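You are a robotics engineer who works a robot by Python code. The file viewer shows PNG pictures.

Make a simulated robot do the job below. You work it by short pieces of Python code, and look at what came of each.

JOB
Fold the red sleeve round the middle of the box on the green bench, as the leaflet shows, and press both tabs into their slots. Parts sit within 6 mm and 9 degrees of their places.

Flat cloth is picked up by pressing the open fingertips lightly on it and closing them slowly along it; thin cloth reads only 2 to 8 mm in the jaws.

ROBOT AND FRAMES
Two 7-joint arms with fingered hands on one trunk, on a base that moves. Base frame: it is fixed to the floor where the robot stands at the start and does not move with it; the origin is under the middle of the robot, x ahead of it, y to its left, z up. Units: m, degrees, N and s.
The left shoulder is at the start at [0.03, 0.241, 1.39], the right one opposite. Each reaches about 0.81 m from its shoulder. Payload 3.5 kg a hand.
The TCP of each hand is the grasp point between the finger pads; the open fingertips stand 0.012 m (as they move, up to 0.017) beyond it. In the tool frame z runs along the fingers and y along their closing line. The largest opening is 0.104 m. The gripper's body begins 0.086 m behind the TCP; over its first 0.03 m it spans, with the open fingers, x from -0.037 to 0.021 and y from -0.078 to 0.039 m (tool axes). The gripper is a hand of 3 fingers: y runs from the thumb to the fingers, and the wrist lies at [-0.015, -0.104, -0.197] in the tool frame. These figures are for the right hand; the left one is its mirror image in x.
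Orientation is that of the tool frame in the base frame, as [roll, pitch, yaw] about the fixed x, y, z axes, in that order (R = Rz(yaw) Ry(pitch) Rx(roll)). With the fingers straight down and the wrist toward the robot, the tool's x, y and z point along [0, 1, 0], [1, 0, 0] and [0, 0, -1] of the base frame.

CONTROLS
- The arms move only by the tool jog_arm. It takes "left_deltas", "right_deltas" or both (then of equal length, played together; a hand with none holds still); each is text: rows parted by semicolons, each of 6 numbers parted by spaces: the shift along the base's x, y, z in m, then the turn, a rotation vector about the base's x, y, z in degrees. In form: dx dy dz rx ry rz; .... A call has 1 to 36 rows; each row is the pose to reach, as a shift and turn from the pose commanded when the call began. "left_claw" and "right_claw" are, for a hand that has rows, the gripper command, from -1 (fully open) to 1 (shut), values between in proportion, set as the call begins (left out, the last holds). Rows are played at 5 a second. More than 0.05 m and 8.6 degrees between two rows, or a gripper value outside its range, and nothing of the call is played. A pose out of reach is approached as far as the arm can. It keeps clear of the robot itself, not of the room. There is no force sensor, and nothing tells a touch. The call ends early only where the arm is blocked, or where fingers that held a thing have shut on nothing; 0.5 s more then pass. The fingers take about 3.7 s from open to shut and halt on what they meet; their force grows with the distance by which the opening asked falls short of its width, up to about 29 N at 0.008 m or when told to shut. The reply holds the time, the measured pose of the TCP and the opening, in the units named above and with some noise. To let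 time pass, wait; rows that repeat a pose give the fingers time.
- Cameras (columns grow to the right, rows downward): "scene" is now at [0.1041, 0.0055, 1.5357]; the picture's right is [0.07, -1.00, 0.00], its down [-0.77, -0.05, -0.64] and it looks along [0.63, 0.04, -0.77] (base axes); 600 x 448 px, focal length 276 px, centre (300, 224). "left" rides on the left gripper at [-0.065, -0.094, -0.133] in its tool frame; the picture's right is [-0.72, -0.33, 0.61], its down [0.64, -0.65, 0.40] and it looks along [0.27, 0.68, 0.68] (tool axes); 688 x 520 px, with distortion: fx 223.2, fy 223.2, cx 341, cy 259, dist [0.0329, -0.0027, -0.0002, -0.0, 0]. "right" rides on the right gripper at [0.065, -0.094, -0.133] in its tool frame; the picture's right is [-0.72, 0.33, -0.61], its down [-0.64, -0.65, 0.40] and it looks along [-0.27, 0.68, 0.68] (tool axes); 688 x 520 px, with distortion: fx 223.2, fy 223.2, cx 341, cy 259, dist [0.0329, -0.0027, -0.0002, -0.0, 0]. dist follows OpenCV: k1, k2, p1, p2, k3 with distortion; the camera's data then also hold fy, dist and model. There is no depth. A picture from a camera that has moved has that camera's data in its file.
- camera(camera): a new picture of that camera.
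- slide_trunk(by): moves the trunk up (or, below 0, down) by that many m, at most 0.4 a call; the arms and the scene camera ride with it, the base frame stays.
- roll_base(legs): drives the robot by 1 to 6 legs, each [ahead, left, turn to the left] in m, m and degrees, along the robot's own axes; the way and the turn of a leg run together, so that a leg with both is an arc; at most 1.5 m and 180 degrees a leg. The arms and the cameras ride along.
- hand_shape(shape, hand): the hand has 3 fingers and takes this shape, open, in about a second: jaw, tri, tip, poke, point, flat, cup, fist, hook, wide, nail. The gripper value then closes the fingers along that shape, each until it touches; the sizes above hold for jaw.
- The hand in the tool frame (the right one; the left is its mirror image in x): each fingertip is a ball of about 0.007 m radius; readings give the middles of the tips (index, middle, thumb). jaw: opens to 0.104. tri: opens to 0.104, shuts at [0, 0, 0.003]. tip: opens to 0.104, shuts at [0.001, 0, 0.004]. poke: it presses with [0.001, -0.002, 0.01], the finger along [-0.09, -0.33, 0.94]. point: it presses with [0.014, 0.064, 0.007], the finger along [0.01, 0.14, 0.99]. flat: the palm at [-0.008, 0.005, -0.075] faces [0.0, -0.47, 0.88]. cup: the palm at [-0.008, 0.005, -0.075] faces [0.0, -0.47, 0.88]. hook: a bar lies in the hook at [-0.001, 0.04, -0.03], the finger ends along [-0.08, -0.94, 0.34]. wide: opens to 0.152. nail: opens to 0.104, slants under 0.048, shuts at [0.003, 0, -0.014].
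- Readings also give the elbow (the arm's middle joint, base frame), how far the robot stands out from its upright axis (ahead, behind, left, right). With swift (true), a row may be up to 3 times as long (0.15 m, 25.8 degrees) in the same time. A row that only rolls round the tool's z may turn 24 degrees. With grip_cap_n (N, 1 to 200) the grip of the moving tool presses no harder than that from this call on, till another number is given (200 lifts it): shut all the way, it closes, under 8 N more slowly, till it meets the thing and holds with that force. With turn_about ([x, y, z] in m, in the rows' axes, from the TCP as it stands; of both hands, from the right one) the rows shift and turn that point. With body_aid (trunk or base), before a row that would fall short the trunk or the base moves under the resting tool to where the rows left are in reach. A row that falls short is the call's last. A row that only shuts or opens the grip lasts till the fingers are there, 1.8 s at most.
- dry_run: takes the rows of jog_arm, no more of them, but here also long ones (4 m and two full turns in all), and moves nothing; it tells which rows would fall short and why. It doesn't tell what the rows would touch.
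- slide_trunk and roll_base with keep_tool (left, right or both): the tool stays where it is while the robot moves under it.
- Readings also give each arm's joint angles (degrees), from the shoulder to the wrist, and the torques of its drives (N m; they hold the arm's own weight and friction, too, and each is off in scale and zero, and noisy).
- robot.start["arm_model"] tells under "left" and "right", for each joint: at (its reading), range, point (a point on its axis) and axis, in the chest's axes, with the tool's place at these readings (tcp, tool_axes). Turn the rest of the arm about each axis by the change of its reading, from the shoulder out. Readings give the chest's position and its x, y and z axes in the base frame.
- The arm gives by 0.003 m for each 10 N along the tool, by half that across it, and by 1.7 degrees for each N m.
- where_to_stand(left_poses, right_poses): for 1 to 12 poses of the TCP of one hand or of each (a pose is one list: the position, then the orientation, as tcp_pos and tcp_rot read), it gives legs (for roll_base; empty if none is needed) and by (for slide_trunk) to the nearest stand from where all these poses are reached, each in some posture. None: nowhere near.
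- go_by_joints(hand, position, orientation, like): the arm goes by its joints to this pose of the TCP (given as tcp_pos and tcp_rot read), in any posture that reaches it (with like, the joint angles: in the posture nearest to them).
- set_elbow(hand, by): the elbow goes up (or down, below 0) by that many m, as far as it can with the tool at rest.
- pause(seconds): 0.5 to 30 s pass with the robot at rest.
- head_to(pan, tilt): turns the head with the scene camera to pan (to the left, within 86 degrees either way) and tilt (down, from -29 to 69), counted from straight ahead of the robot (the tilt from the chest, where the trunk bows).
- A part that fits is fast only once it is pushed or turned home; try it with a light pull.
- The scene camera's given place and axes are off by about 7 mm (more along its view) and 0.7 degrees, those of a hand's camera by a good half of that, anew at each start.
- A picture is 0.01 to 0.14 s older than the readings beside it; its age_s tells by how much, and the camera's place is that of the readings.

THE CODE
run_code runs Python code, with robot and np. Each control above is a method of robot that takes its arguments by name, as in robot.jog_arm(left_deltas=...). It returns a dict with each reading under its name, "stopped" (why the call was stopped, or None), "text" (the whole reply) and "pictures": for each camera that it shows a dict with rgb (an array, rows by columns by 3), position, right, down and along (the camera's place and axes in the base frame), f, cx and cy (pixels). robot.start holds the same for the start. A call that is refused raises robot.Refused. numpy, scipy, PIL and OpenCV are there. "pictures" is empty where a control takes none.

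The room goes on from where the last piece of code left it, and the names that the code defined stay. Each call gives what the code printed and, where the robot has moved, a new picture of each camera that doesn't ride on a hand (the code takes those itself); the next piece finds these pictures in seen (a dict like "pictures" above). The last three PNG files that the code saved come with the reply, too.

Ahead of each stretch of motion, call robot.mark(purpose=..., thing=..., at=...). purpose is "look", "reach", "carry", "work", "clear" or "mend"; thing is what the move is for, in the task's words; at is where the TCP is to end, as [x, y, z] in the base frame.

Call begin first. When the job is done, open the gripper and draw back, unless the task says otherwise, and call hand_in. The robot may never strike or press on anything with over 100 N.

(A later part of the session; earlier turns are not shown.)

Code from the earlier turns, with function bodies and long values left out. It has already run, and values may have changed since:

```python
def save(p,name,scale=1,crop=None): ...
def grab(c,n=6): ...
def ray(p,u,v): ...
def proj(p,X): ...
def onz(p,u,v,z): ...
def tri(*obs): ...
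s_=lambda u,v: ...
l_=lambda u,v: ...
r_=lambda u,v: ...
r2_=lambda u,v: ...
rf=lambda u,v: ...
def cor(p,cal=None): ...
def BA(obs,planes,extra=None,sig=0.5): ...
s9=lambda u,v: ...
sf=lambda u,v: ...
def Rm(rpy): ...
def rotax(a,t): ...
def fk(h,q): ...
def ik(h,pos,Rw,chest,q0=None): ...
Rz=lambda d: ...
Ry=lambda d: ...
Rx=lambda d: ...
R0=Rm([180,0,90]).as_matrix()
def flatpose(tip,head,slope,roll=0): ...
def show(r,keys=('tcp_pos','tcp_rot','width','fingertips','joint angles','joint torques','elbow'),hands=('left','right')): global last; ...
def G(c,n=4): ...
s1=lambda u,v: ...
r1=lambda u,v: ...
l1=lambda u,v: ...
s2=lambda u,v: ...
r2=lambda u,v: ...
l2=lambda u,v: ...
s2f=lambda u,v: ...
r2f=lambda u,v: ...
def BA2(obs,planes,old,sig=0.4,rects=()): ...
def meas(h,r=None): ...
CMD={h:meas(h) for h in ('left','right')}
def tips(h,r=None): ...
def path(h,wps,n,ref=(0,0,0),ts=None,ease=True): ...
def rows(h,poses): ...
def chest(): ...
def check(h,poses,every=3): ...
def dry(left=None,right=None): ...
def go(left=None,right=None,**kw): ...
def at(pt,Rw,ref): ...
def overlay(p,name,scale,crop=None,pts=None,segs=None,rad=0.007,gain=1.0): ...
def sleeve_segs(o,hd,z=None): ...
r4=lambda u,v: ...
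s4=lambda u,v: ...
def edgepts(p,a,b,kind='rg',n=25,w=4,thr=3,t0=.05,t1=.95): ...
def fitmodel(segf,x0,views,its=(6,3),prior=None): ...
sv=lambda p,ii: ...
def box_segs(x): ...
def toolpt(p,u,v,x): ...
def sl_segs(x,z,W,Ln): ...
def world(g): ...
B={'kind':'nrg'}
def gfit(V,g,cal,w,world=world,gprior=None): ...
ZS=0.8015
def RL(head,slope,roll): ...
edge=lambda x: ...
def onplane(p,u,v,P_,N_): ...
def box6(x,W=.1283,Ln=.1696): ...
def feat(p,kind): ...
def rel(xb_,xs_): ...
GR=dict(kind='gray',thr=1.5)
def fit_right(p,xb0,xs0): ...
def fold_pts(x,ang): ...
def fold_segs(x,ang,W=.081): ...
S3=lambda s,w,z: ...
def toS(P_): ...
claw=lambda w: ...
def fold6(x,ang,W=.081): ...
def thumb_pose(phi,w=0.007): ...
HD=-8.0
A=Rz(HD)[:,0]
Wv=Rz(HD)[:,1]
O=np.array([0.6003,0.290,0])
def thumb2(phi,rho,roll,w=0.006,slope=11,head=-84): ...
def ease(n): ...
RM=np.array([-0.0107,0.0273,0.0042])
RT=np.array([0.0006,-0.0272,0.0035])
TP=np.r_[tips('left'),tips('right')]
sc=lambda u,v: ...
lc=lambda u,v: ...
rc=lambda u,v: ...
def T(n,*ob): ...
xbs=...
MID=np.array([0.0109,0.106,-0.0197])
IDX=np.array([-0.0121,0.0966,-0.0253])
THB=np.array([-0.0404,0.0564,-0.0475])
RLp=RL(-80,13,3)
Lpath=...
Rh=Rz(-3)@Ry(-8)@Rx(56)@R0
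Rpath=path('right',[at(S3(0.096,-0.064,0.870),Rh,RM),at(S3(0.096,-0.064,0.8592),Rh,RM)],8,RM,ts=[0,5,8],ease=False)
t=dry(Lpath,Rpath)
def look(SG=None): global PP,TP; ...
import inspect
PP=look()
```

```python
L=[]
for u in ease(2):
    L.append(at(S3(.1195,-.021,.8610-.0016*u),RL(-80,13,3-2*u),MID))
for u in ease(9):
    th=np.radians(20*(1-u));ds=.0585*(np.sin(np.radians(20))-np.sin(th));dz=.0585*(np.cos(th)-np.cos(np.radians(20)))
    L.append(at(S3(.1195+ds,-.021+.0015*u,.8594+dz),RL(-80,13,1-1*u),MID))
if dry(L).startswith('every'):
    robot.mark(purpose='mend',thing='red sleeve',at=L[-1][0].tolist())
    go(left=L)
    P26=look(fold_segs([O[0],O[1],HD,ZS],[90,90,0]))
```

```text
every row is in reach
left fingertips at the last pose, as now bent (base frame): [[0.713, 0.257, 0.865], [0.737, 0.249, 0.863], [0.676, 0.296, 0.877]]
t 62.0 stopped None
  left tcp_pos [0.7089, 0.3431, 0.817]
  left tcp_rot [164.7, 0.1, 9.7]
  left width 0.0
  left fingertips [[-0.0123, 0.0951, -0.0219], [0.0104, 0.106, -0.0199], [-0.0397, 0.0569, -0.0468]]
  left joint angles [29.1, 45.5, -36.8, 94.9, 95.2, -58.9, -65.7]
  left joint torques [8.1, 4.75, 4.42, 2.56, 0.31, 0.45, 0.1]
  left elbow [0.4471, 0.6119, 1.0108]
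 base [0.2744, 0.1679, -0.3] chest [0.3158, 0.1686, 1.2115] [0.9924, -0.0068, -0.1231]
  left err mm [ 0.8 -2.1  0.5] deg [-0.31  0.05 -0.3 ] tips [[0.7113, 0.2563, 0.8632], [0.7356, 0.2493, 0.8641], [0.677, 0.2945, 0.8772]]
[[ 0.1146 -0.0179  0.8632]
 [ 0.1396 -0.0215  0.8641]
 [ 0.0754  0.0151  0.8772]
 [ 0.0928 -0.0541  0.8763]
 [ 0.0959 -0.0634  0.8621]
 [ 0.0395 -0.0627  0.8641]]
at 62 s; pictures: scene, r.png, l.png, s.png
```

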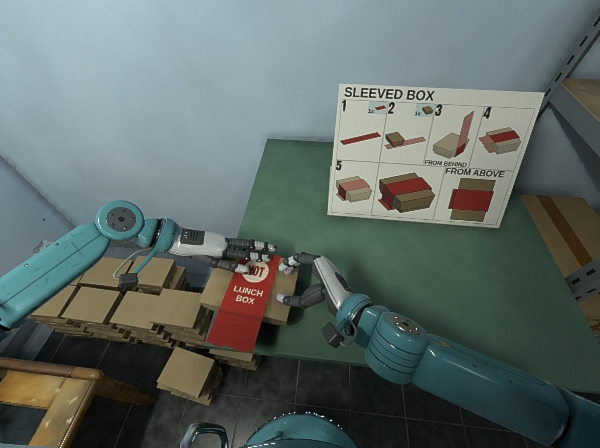

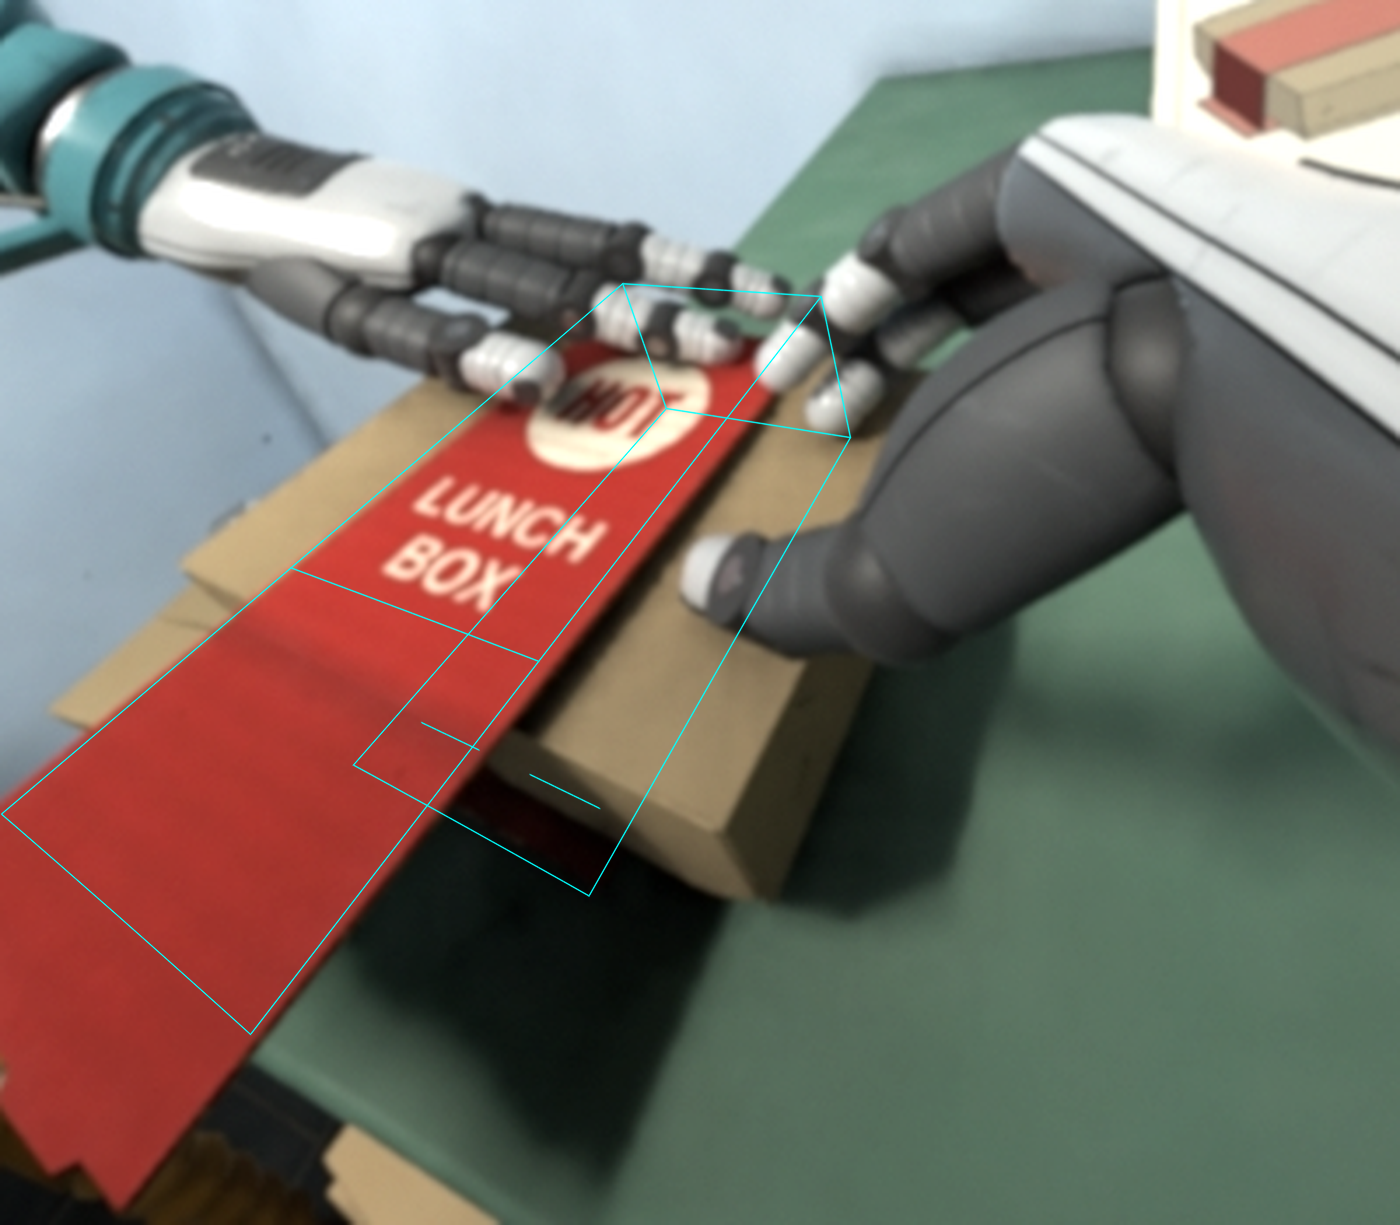

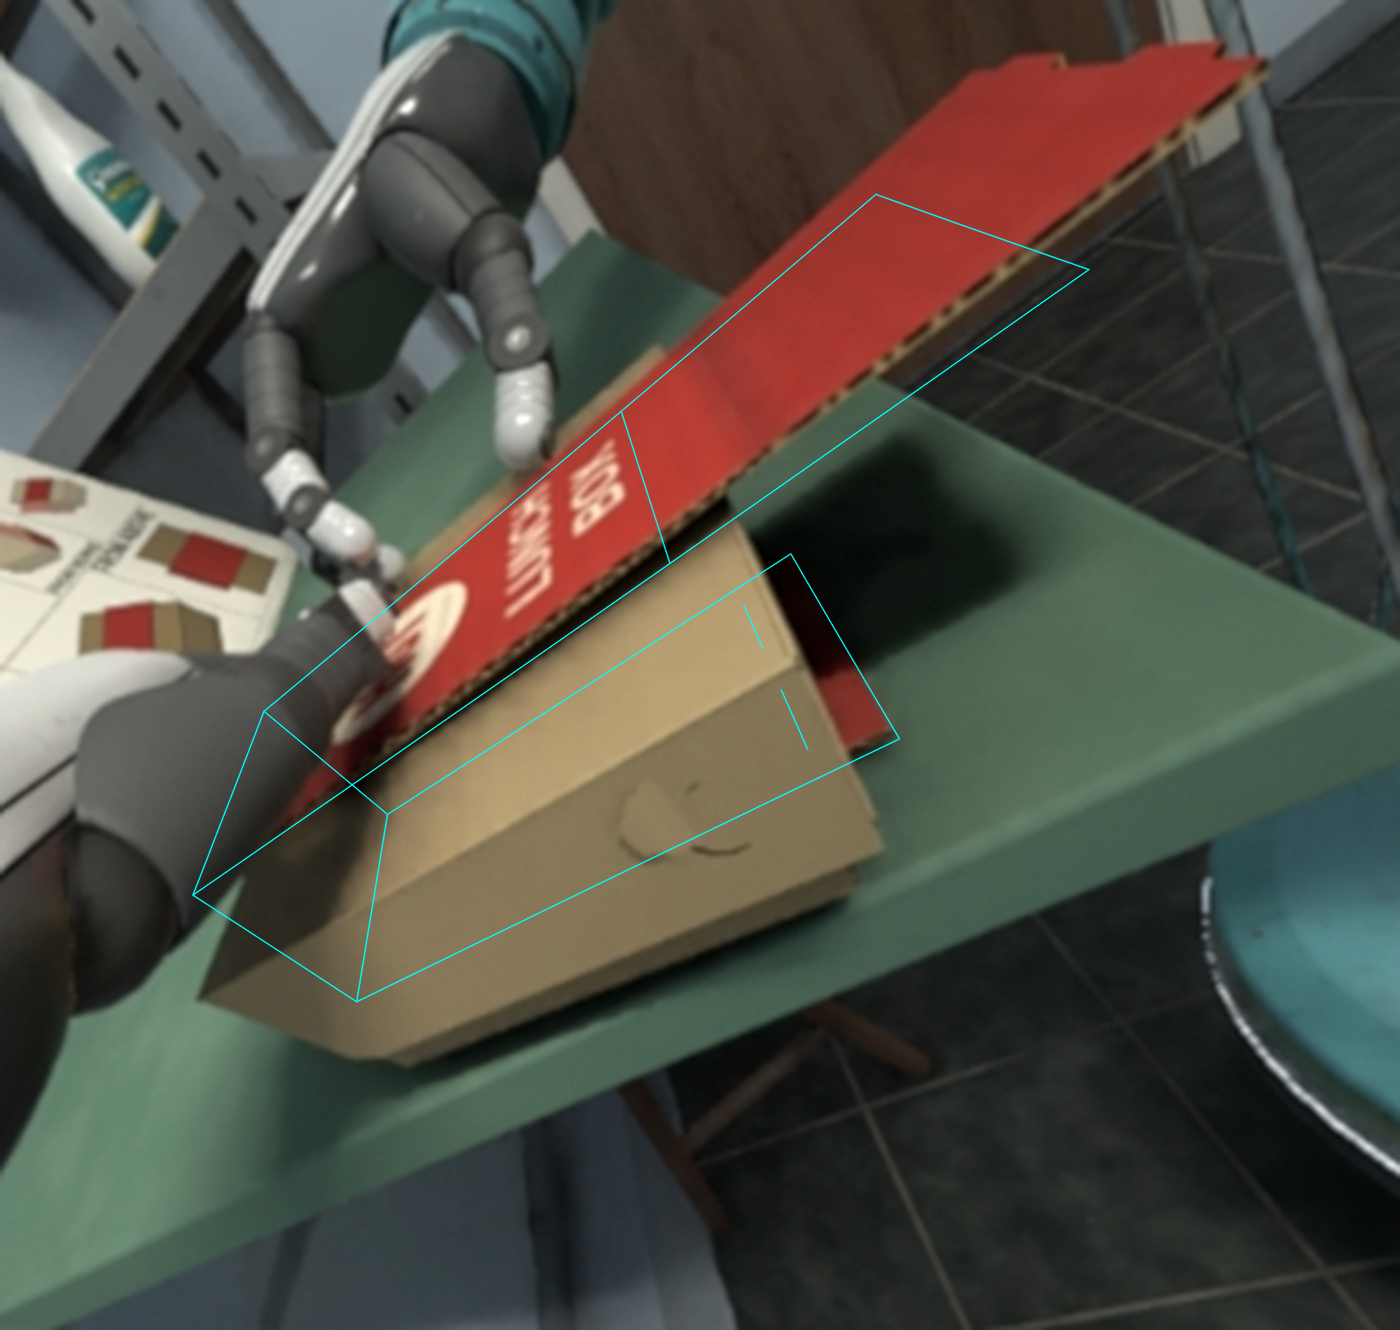

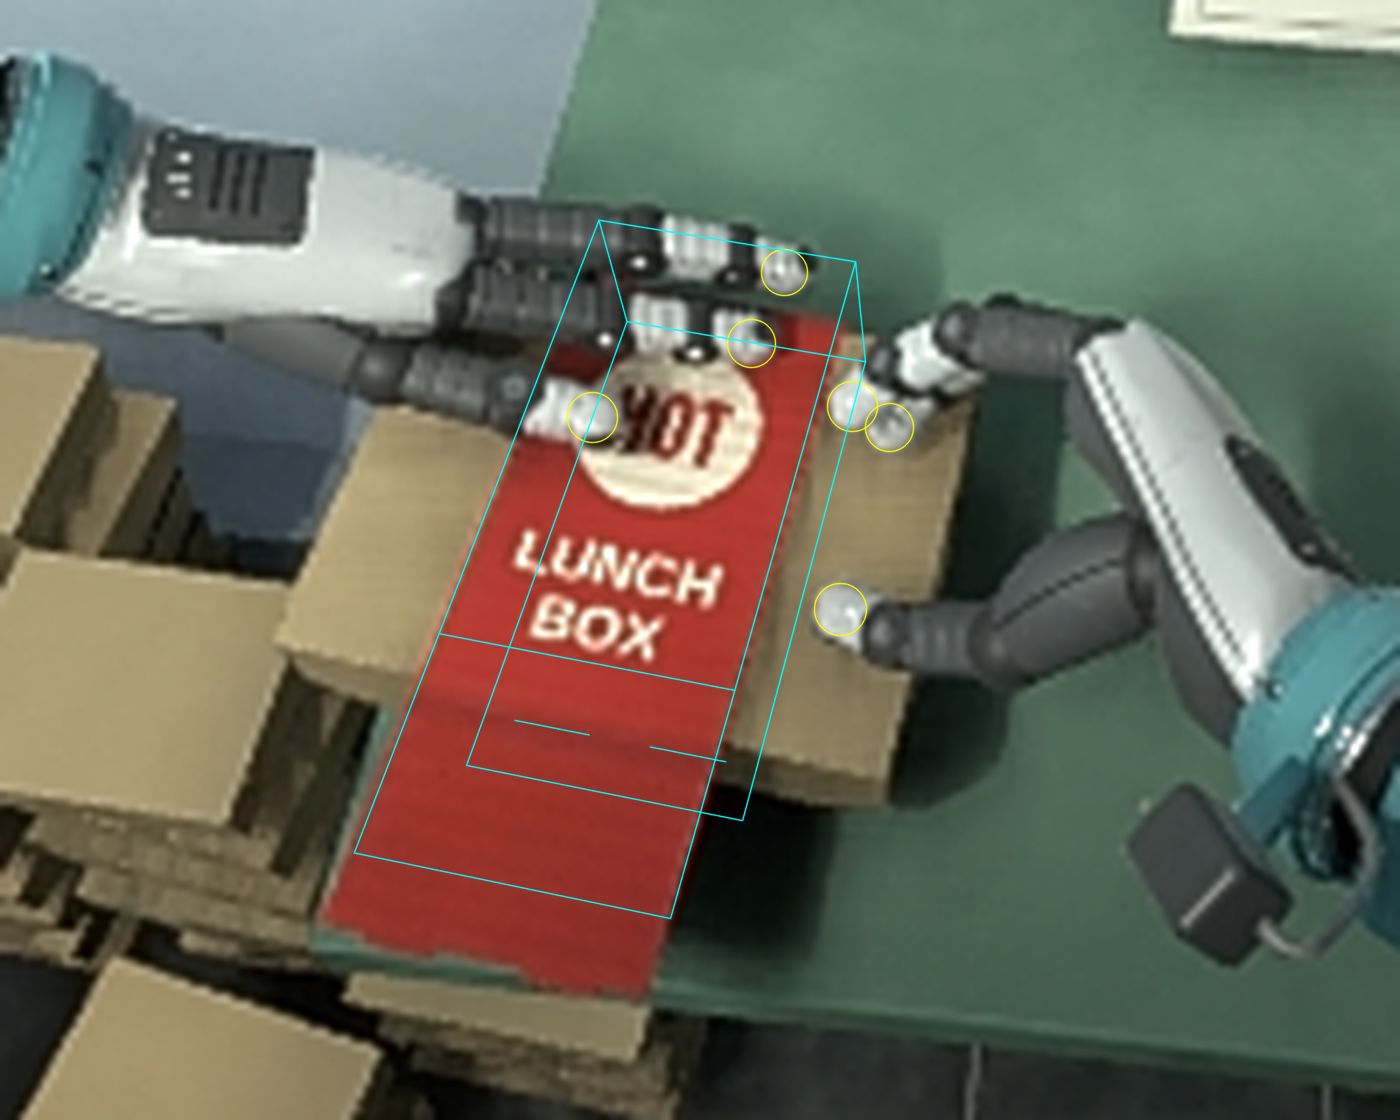

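```python
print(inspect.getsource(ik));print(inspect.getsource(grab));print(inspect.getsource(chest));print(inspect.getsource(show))
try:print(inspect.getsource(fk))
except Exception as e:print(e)
for i in range(4):
    r=robot.camera(camera='scene');print([k for k in r.keys()] if i==0 else '',r.get('left_joint torques'),r.get('time'))
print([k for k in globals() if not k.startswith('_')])
```

```text
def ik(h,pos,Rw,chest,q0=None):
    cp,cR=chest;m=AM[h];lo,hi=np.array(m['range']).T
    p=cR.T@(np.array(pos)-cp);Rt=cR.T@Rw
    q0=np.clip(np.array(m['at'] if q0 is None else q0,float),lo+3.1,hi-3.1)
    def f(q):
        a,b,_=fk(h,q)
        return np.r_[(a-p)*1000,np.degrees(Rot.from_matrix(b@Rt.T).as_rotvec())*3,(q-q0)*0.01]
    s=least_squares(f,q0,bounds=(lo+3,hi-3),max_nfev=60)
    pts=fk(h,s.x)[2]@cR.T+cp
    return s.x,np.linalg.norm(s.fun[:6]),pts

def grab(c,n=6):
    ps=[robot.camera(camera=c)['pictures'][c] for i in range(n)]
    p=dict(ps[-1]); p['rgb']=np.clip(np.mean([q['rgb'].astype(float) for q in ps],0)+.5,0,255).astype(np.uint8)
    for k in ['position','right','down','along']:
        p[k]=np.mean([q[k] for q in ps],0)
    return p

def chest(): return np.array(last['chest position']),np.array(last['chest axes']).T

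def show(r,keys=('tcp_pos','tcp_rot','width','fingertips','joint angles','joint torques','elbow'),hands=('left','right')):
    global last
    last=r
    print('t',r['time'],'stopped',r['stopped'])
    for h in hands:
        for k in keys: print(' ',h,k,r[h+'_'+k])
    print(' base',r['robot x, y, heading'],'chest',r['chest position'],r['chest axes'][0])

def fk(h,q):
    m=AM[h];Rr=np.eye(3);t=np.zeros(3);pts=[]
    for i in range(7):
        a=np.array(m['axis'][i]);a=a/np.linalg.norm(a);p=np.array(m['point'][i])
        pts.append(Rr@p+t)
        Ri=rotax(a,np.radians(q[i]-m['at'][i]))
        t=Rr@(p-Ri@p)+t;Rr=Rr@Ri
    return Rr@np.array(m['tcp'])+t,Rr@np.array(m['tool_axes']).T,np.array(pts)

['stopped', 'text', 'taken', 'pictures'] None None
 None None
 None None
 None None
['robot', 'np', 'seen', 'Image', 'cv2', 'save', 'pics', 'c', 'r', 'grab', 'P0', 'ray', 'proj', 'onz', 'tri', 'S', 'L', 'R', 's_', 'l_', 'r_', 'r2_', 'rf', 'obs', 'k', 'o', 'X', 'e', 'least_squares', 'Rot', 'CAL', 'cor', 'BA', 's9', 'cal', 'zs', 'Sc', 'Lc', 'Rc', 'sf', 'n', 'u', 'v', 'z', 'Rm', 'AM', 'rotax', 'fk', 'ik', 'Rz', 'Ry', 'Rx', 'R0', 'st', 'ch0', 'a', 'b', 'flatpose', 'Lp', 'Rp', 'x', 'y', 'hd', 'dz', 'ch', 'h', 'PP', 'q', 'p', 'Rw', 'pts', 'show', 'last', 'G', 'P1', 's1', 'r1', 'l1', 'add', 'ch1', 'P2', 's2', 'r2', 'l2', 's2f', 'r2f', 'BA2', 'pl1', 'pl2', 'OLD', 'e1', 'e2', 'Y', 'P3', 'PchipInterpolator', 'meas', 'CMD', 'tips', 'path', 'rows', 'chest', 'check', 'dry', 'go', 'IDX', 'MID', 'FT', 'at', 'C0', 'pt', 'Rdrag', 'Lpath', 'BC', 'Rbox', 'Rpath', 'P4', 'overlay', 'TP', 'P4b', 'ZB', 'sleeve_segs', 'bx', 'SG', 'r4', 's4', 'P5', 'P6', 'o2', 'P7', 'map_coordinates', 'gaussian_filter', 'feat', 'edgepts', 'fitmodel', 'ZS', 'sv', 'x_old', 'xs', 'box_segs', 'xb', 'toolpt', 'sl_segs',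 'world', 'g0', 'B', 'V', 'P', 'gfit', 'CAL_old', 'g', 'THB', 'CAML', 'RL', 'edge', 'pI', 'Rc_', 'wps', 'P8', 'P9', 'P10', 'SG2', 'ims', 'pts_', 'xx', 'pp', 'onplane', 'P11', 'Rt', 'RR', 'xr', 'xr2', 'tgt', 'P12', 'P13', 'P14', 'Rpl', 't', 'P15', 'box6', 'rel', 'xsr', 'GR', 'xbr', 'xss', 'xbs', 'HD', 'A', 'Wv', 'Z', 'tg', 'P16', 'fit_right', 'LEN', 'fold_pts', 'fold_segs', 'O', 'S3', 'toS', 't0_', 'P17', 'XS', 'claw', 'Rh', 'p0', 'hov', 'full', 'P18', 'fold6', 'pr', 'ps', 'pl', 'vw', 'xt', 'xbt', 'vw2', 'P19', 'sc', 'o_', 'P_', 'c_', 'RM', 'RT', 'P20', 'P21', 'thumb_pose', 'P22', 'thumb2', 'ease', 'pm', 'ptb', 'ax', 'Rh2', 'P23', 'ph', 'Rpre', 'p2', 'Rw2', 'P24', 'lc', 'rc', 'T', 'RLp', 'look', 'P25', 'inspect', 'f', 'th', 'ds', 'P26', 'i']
at 62 s; pictures: none, as the robot has not moved
```

```python
def jac(h,r,pt):
    q=np.array(r[h+'_joint angles'],float);cp,cR=np.array(r['chest position']),np.array(r['chest axes']).T
    f=lambda q:(lambda a:cR@(a[0]+a[1]@pt))(fk(h,q));J=np.zeros((3,7))
    for i in range(7):
        d=np.zeros(7);d[i]=.01;J[:,i]=(f(q+d)-f(q-d))/np.radians(.02)
    return J
def dF(h,r0,r1,pt):
    J=jac(h,r1,pt);dt=np.array(r1[h+'_joint torques'])-np.array(r0[h+'_joint torques']);w=1/np.array([.6,.6,.4,.4,.1,.1,.1])
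    F=np.linalg.lstsq(J.T*w[:,None],dt*w,rcond=None)[0];print(h,'dtau',dt.round(2),'force by hand (s,w,z)',np.array([F@A,F@Wv,F[2]]).round(1),'fit',(J.T@F).round(2))
rA=last
i0=toS(CMD['left'][0]+CMD['left'][1]@IDX);print(i0);i0=np.ravel(i0)
L=[]
for u in ease(3):
    L.append(at(S3(i0[0],i0[1],i0[2]-.0075*u),RL(-80,13,4*u),IDX))
for u in ease(4):
    L.append(at(S3(i0[0]+.007*u,i0[1],i0[2]-.0075+.0005*u),RL(-80,13,4),IDX))
if dry(L).startswith('every'):
    robot.mark(purpose='mend',thing='red sleeve',at=L[-1][0].tolist())
    rB=go(left=L);dF('left',rA,rB,IDX)
    P27=look(fold_segs([O[0],O[1],HD,ZS],[90,90,0]))
```

```text
[ 0.1144 -0.0166  0.8659]
every row is in reach
left fingertips at the last pose, as now bent (base frame): [[0.72, 0.256, 0.856], [0.744, 0.249, 0.858], [0.685, 0.294, 0.868]]
t 64.0 stopped None
  left tcp_pos [0.7219, 0.3418, 0.8139]
  left tcp_rot [164.2, -3.7, 9.0]
  left width 0.0962
  left fingertips [[-0.0113, 0.0977, -0.0266], [0.0104, 0.106, -0.0199], [-0.0397, 0.0569, -0.0468]]
  left joint angles [29.1, 44.3, -36.3, 93.4, 94.6, -57.5, -70.0]
  left joint torques [6.74, 4.72, 3.52, 1.86, -0.3, 0.34, 0.01]
  left elbow [0.448, 0.6071, 1.0059]
 base [0.2744, 0.1679, -0.3] chest [0.3156, 0.1687, 1.2116] [0.9924, -0.0068, -0.1229]
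  left err mm [ 2.2 -3.   3.5] deg [-0.85  0.06 -0.15] tips [[0.721, 0.2538, 0.8653], [0.7442, 0.2476, 0.8625], [0.6855, 0.2935, 0.8717]]
left dtau [-1.36 -0.03 -0.9  -0.7  -0.61 -0.11 -0.09] force by hand (s,w,z) [ 0.7 -1.  -3.4] fit [-1.1   0.02 -1.02 -0.77 -0.61 -0.12 -0.05]
[[ 0.1246 -0.019   0.8653]
 [ 0.1484 -0.022   0.8625]
 [ 0.0839  0.0153  0.8717]
 [ 0.0925 -0.054   0.8758]
 [ 0.0956 -0.0633  0.8617]
 [ 0.0392 -0.0627  0.8638]]
at 64 s; pictures: scene, r.png, l.png, s.png
```

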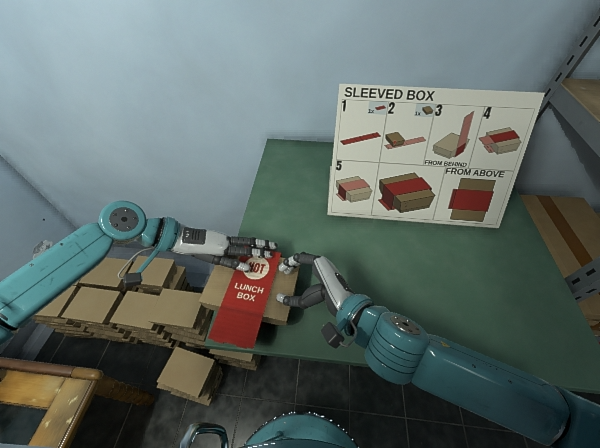

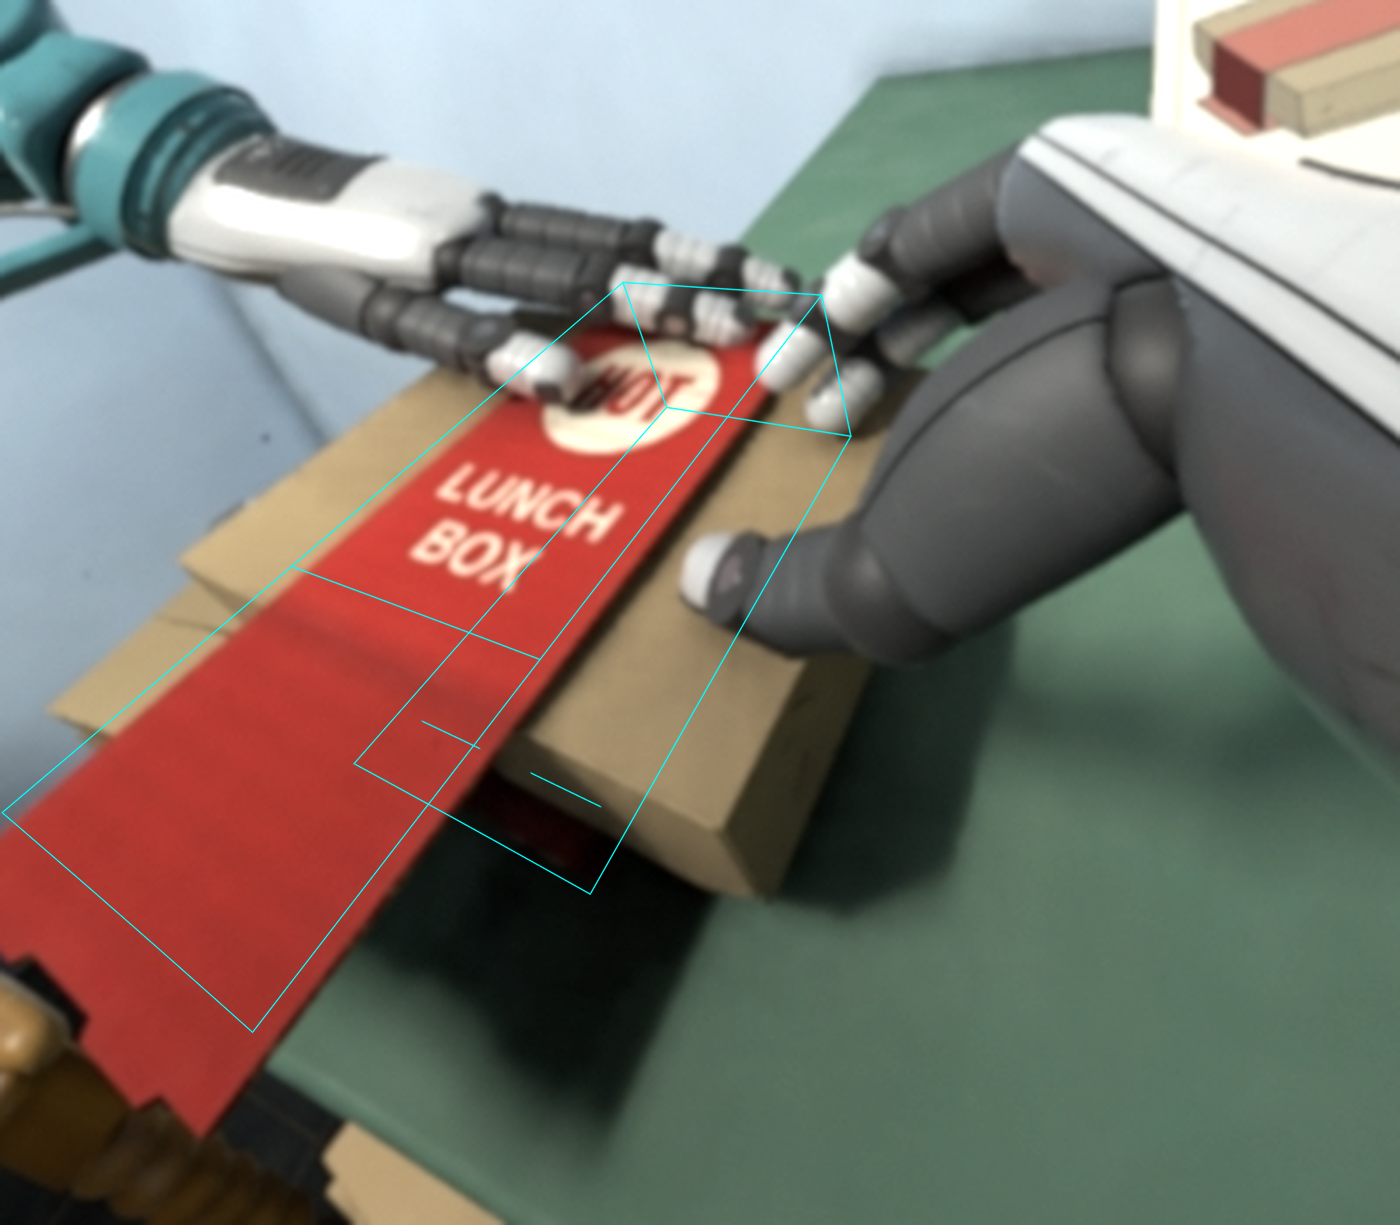

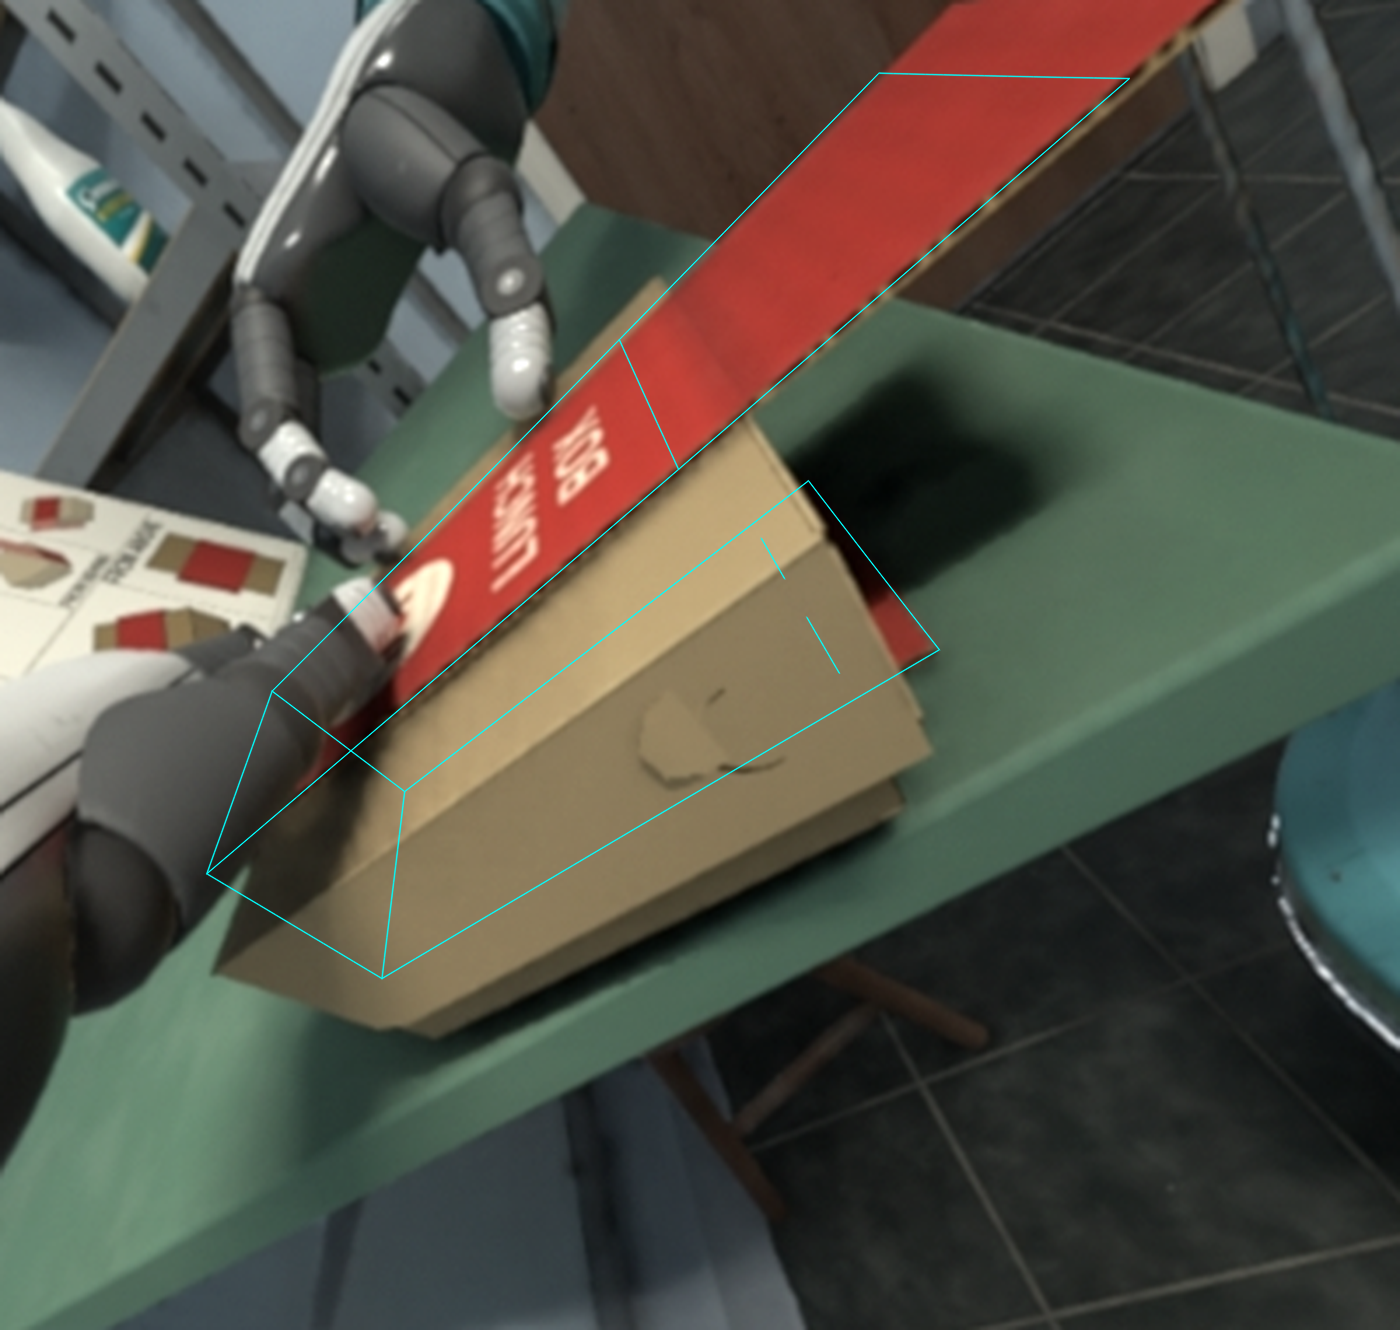

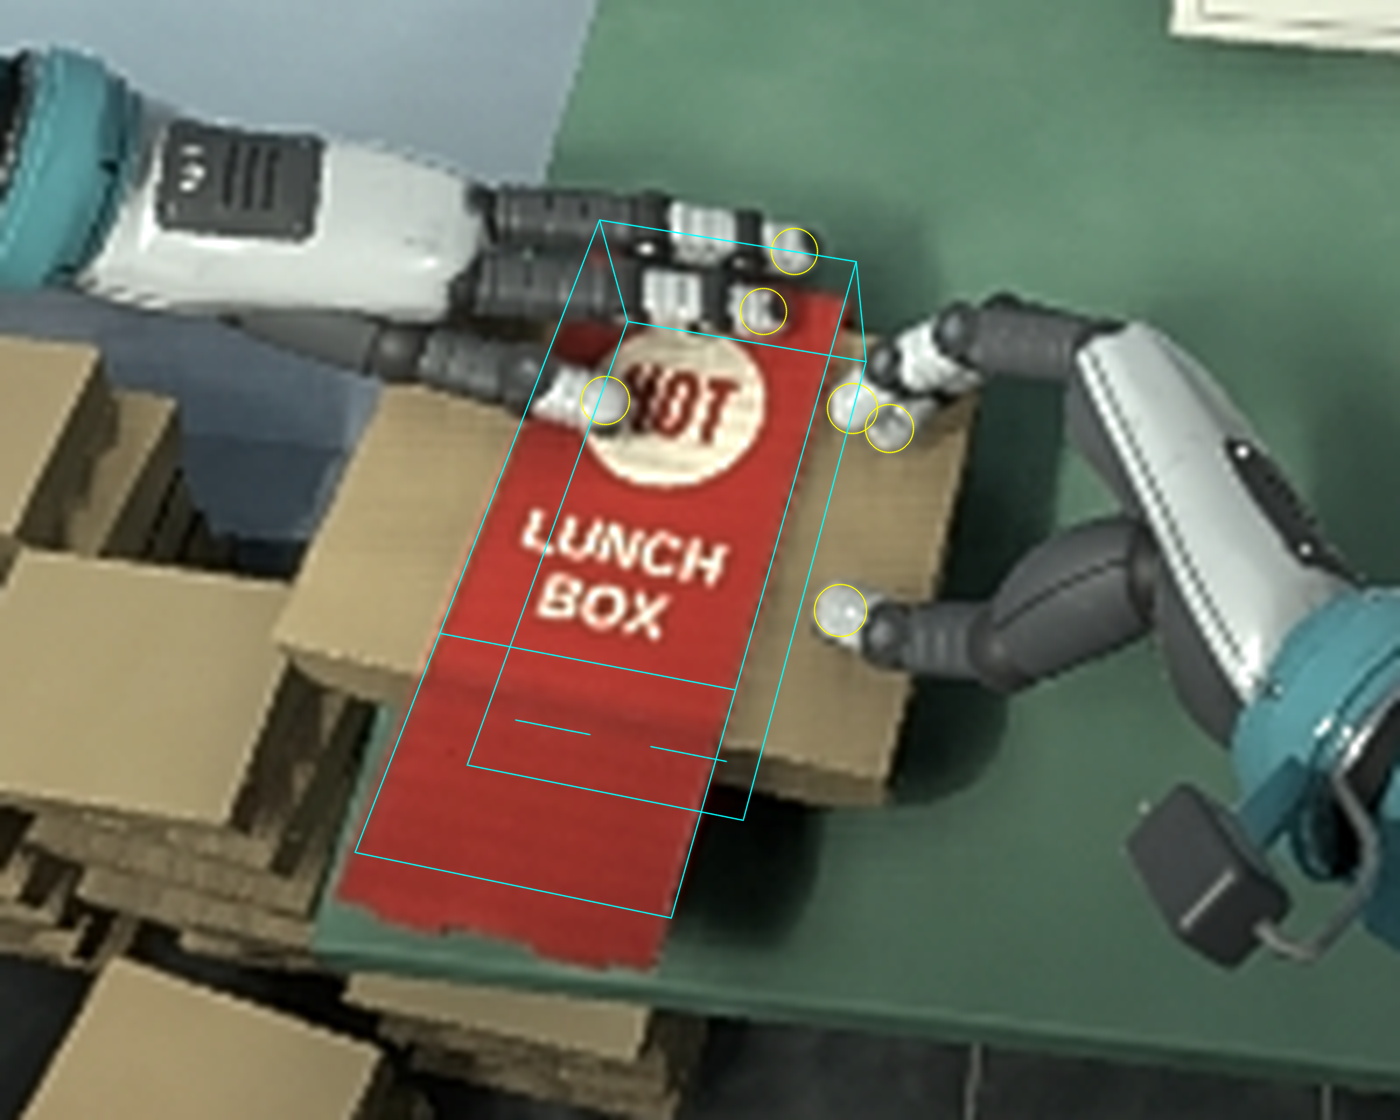

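```python
print(B,GR);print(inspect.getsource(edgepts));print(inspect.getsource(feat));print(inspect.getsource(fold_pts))
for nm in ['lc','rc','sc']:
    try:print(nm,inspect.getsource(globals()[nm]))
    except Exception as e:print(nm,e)
def cs(P,u,v):return (cor(P['scene']),160+u/7,210+v/7)
def cr(P,u,v):return (cor(P['right']),120+u/3.5,170+v/3.5)
def cl(P,u,v):return (cor(P['left']),220+u/3.5,20+v/3.5)
P=P27
T('box FL',cs(P,274,638),cr(P,178,561),cl(P,828,538))
T('box FR',cs(P,889,770),cr(P,720,828),cl(P,661,277))
T('box RR',cs(P,988,352),cr(P,935,372))
T('end R corner',cs(P,655,962),cr(P,203,1138))
```

```text
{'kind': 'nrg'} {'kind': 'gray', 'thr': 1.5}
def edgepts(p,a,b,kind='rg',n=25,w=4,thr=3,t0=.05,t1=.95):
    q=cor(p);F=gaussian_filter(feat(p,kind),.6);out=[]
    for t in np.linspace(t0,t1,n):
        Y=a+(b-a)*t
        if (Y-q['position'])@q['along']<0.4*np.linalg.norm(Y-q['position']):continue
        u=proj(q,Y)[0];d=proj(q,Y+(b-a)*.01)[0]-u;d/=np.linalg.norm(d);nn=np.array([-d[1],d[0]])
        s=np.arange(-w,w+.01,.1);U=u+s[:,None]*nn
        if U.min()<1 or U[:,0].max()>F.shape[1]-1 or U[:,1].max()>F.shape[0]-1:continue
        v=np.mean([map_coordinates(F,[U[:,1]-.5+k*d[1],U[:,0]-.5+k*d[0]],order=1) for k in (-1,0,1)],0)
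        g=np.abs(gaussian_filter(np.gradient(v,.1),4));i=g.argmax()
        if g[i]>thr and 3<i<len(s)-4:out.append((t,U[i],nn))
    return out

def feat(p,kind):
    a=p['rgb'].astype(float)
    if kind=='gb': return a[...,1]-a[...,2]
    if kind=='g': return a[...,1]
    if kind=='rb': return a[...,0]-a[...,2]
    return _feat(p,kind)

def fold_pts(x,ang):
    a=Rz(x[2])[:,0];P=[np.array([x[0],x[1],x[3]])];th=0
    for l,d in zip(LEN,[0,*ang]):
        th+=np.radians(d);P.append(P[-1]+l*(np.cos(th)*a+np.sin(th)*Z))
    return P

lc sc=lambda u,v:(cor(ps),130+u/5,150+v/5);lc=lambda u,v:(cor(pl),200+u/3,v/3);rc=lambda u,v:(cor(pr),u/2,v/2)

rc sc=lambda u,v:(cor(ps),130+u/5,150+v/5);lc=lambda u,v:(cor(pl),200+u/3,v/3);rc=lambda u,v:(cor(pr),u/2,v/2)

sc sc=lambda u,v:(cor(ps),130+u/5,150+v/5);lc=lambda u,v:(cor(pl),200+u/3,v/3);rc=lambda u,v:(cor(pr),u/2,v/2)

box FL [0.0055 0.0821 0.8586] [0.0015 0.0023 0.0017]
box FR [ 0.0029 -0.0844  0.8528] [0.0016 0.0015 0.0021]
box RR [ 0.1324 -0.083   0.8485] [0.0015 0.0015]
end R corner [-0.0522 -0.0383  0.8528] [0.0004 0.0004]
at 64 s; pictures: none, as the robot has not moved
```

```python
i0=np.ravel(toS(CMD['left'][0]+CMD['left'][1]@IDX));pR,RR_=CMD['right']
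L=[];R=[]
for u in ease(8):
    L.append(at(S3(i0[0]+.0105*u,i0[1]+.0005*u,i0[2]-.001*min(1,3*u)),RL(-80,13,4),IDX))
    R.append((pR+A*.0165*u+Wv*.001*u,RR_))
if dry(L,R).startswith('every'):
    robot.mark(purpose='mend',thing='box and red sleeve',at=L[-1][0].tolist())
    rC=go(left=L,right=R);dF('left',rA,rC,IDX);dF('right',rB,rC,RM)
    SGF=fold_segs([O[0],O[1],HD,ZS],[90,90,0]);c_=S3(.083,0,0);BXF=box6([c_[0],c_[1],HD,.855,0,0])
    P28=look(SGF+BXF)
```

```text
every row is in reach
left fingertips at the last pose, as now bent (base frame): [[0.73, 0.254, 0.859], [0.755, 0.248, 0.857], [0.695, 0.293, 0.867]]
right fingertips at the last pose, as now bent (base frame): [[0.701, 0.222, 0.873], [0.703, 0.213, 0.859], [0.647, 0.221, 0.861]]
t 66.1 stopped None
  left tcp_pos [0.7303, 0.3403, 0.8148]
  left tcp_rot [163.8, -4.0, 9.2]
  left width 0.0004
  left fingertips [[-0.0111, 0.0958, -0.0251], [0.0104, 0.106, -0.0199], [-0.0397, 0.0569, -0.0468]]
  left joint angles [30.7, 42.9, -36.4, 90.9, 94.9, -58.3, -70.8]
  left joint torques [6.08, 5.61, 2.52, 1.27, -0.75, -0.06, -0.08]
  left elbow [0.4535, 0.6016, 1.0018]
  right tcp_pos [0.6755, 0.2165, 0.8701]
  right tcp_rot [165.5, -55.5, 99.1]
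  right width 0.0392
  right fingertips [[0.006, 0.0268, 0.0044], [-0.011, 0.029, 0.004], [0.0004, -0.0282, 0.0034]]
  right joint angles [26.9, 31.1, -67.1, 115.8, -15.7, -35.8, 111.7]
  right joint torques [4.66, 1.7, 3.15, 2.33, -0.3, -0.12, -0.33]
  right elbow [0.4348, -0.2071, 0.9557]
 base [0.2744, 0.1679, -0.3] chest [0.3165, 0.1697, 1.2114] [0.9924, -0.0068, -0.1227]
  left err mm [ 0.1 -3.5  5.4] deg [-1.2  -0.3   0.02] tips [[0.7295, 0.2541, 0.8647], [0.7526, 0.2464, 0.8641], [0.6937, 0.2922, 0.8727]]
  right err mm [1.  0.5 3.6] deg [ 0.35 -0.17  0.12] tips [[0.702, 0.2221, 0.8764], [0.7056, 0.2122, 0.863], [0.648, 0.221, 0.8646]]
left dtau [-2.02  0.86 -1.9  -1.29 -1.06 -0.51 -0.18] force by hand (s,w,z) [-0.4 -0.1 -5.2] fit [-2.2   0.69 -1.78 -1.36 -1.06 -0.52 -0.16]
right dtau [ 1.23  0.8   1.03 -0.1  -0.33 -0.2   0.01] force by hand (s,w,z) [ 1.5 -1.6  1.4] fit [ 0.93  0.57  1.23 -0.03 -0.31 -0.21  0.01]
[[ 0.1329 -0.0176  0.8647]
 [ 0.1569 -0.022   0.8641]
 [ 0.0921  0.0152  0.8727]
 [ 0.1101 -0.053   0.8764]
 [ 0.1151 -0.0624  0.863 ]
 [ 0.0568 -0.0617  0.8646]]
at 66 s; pictures: scene, r.png, l.png, s.png
```

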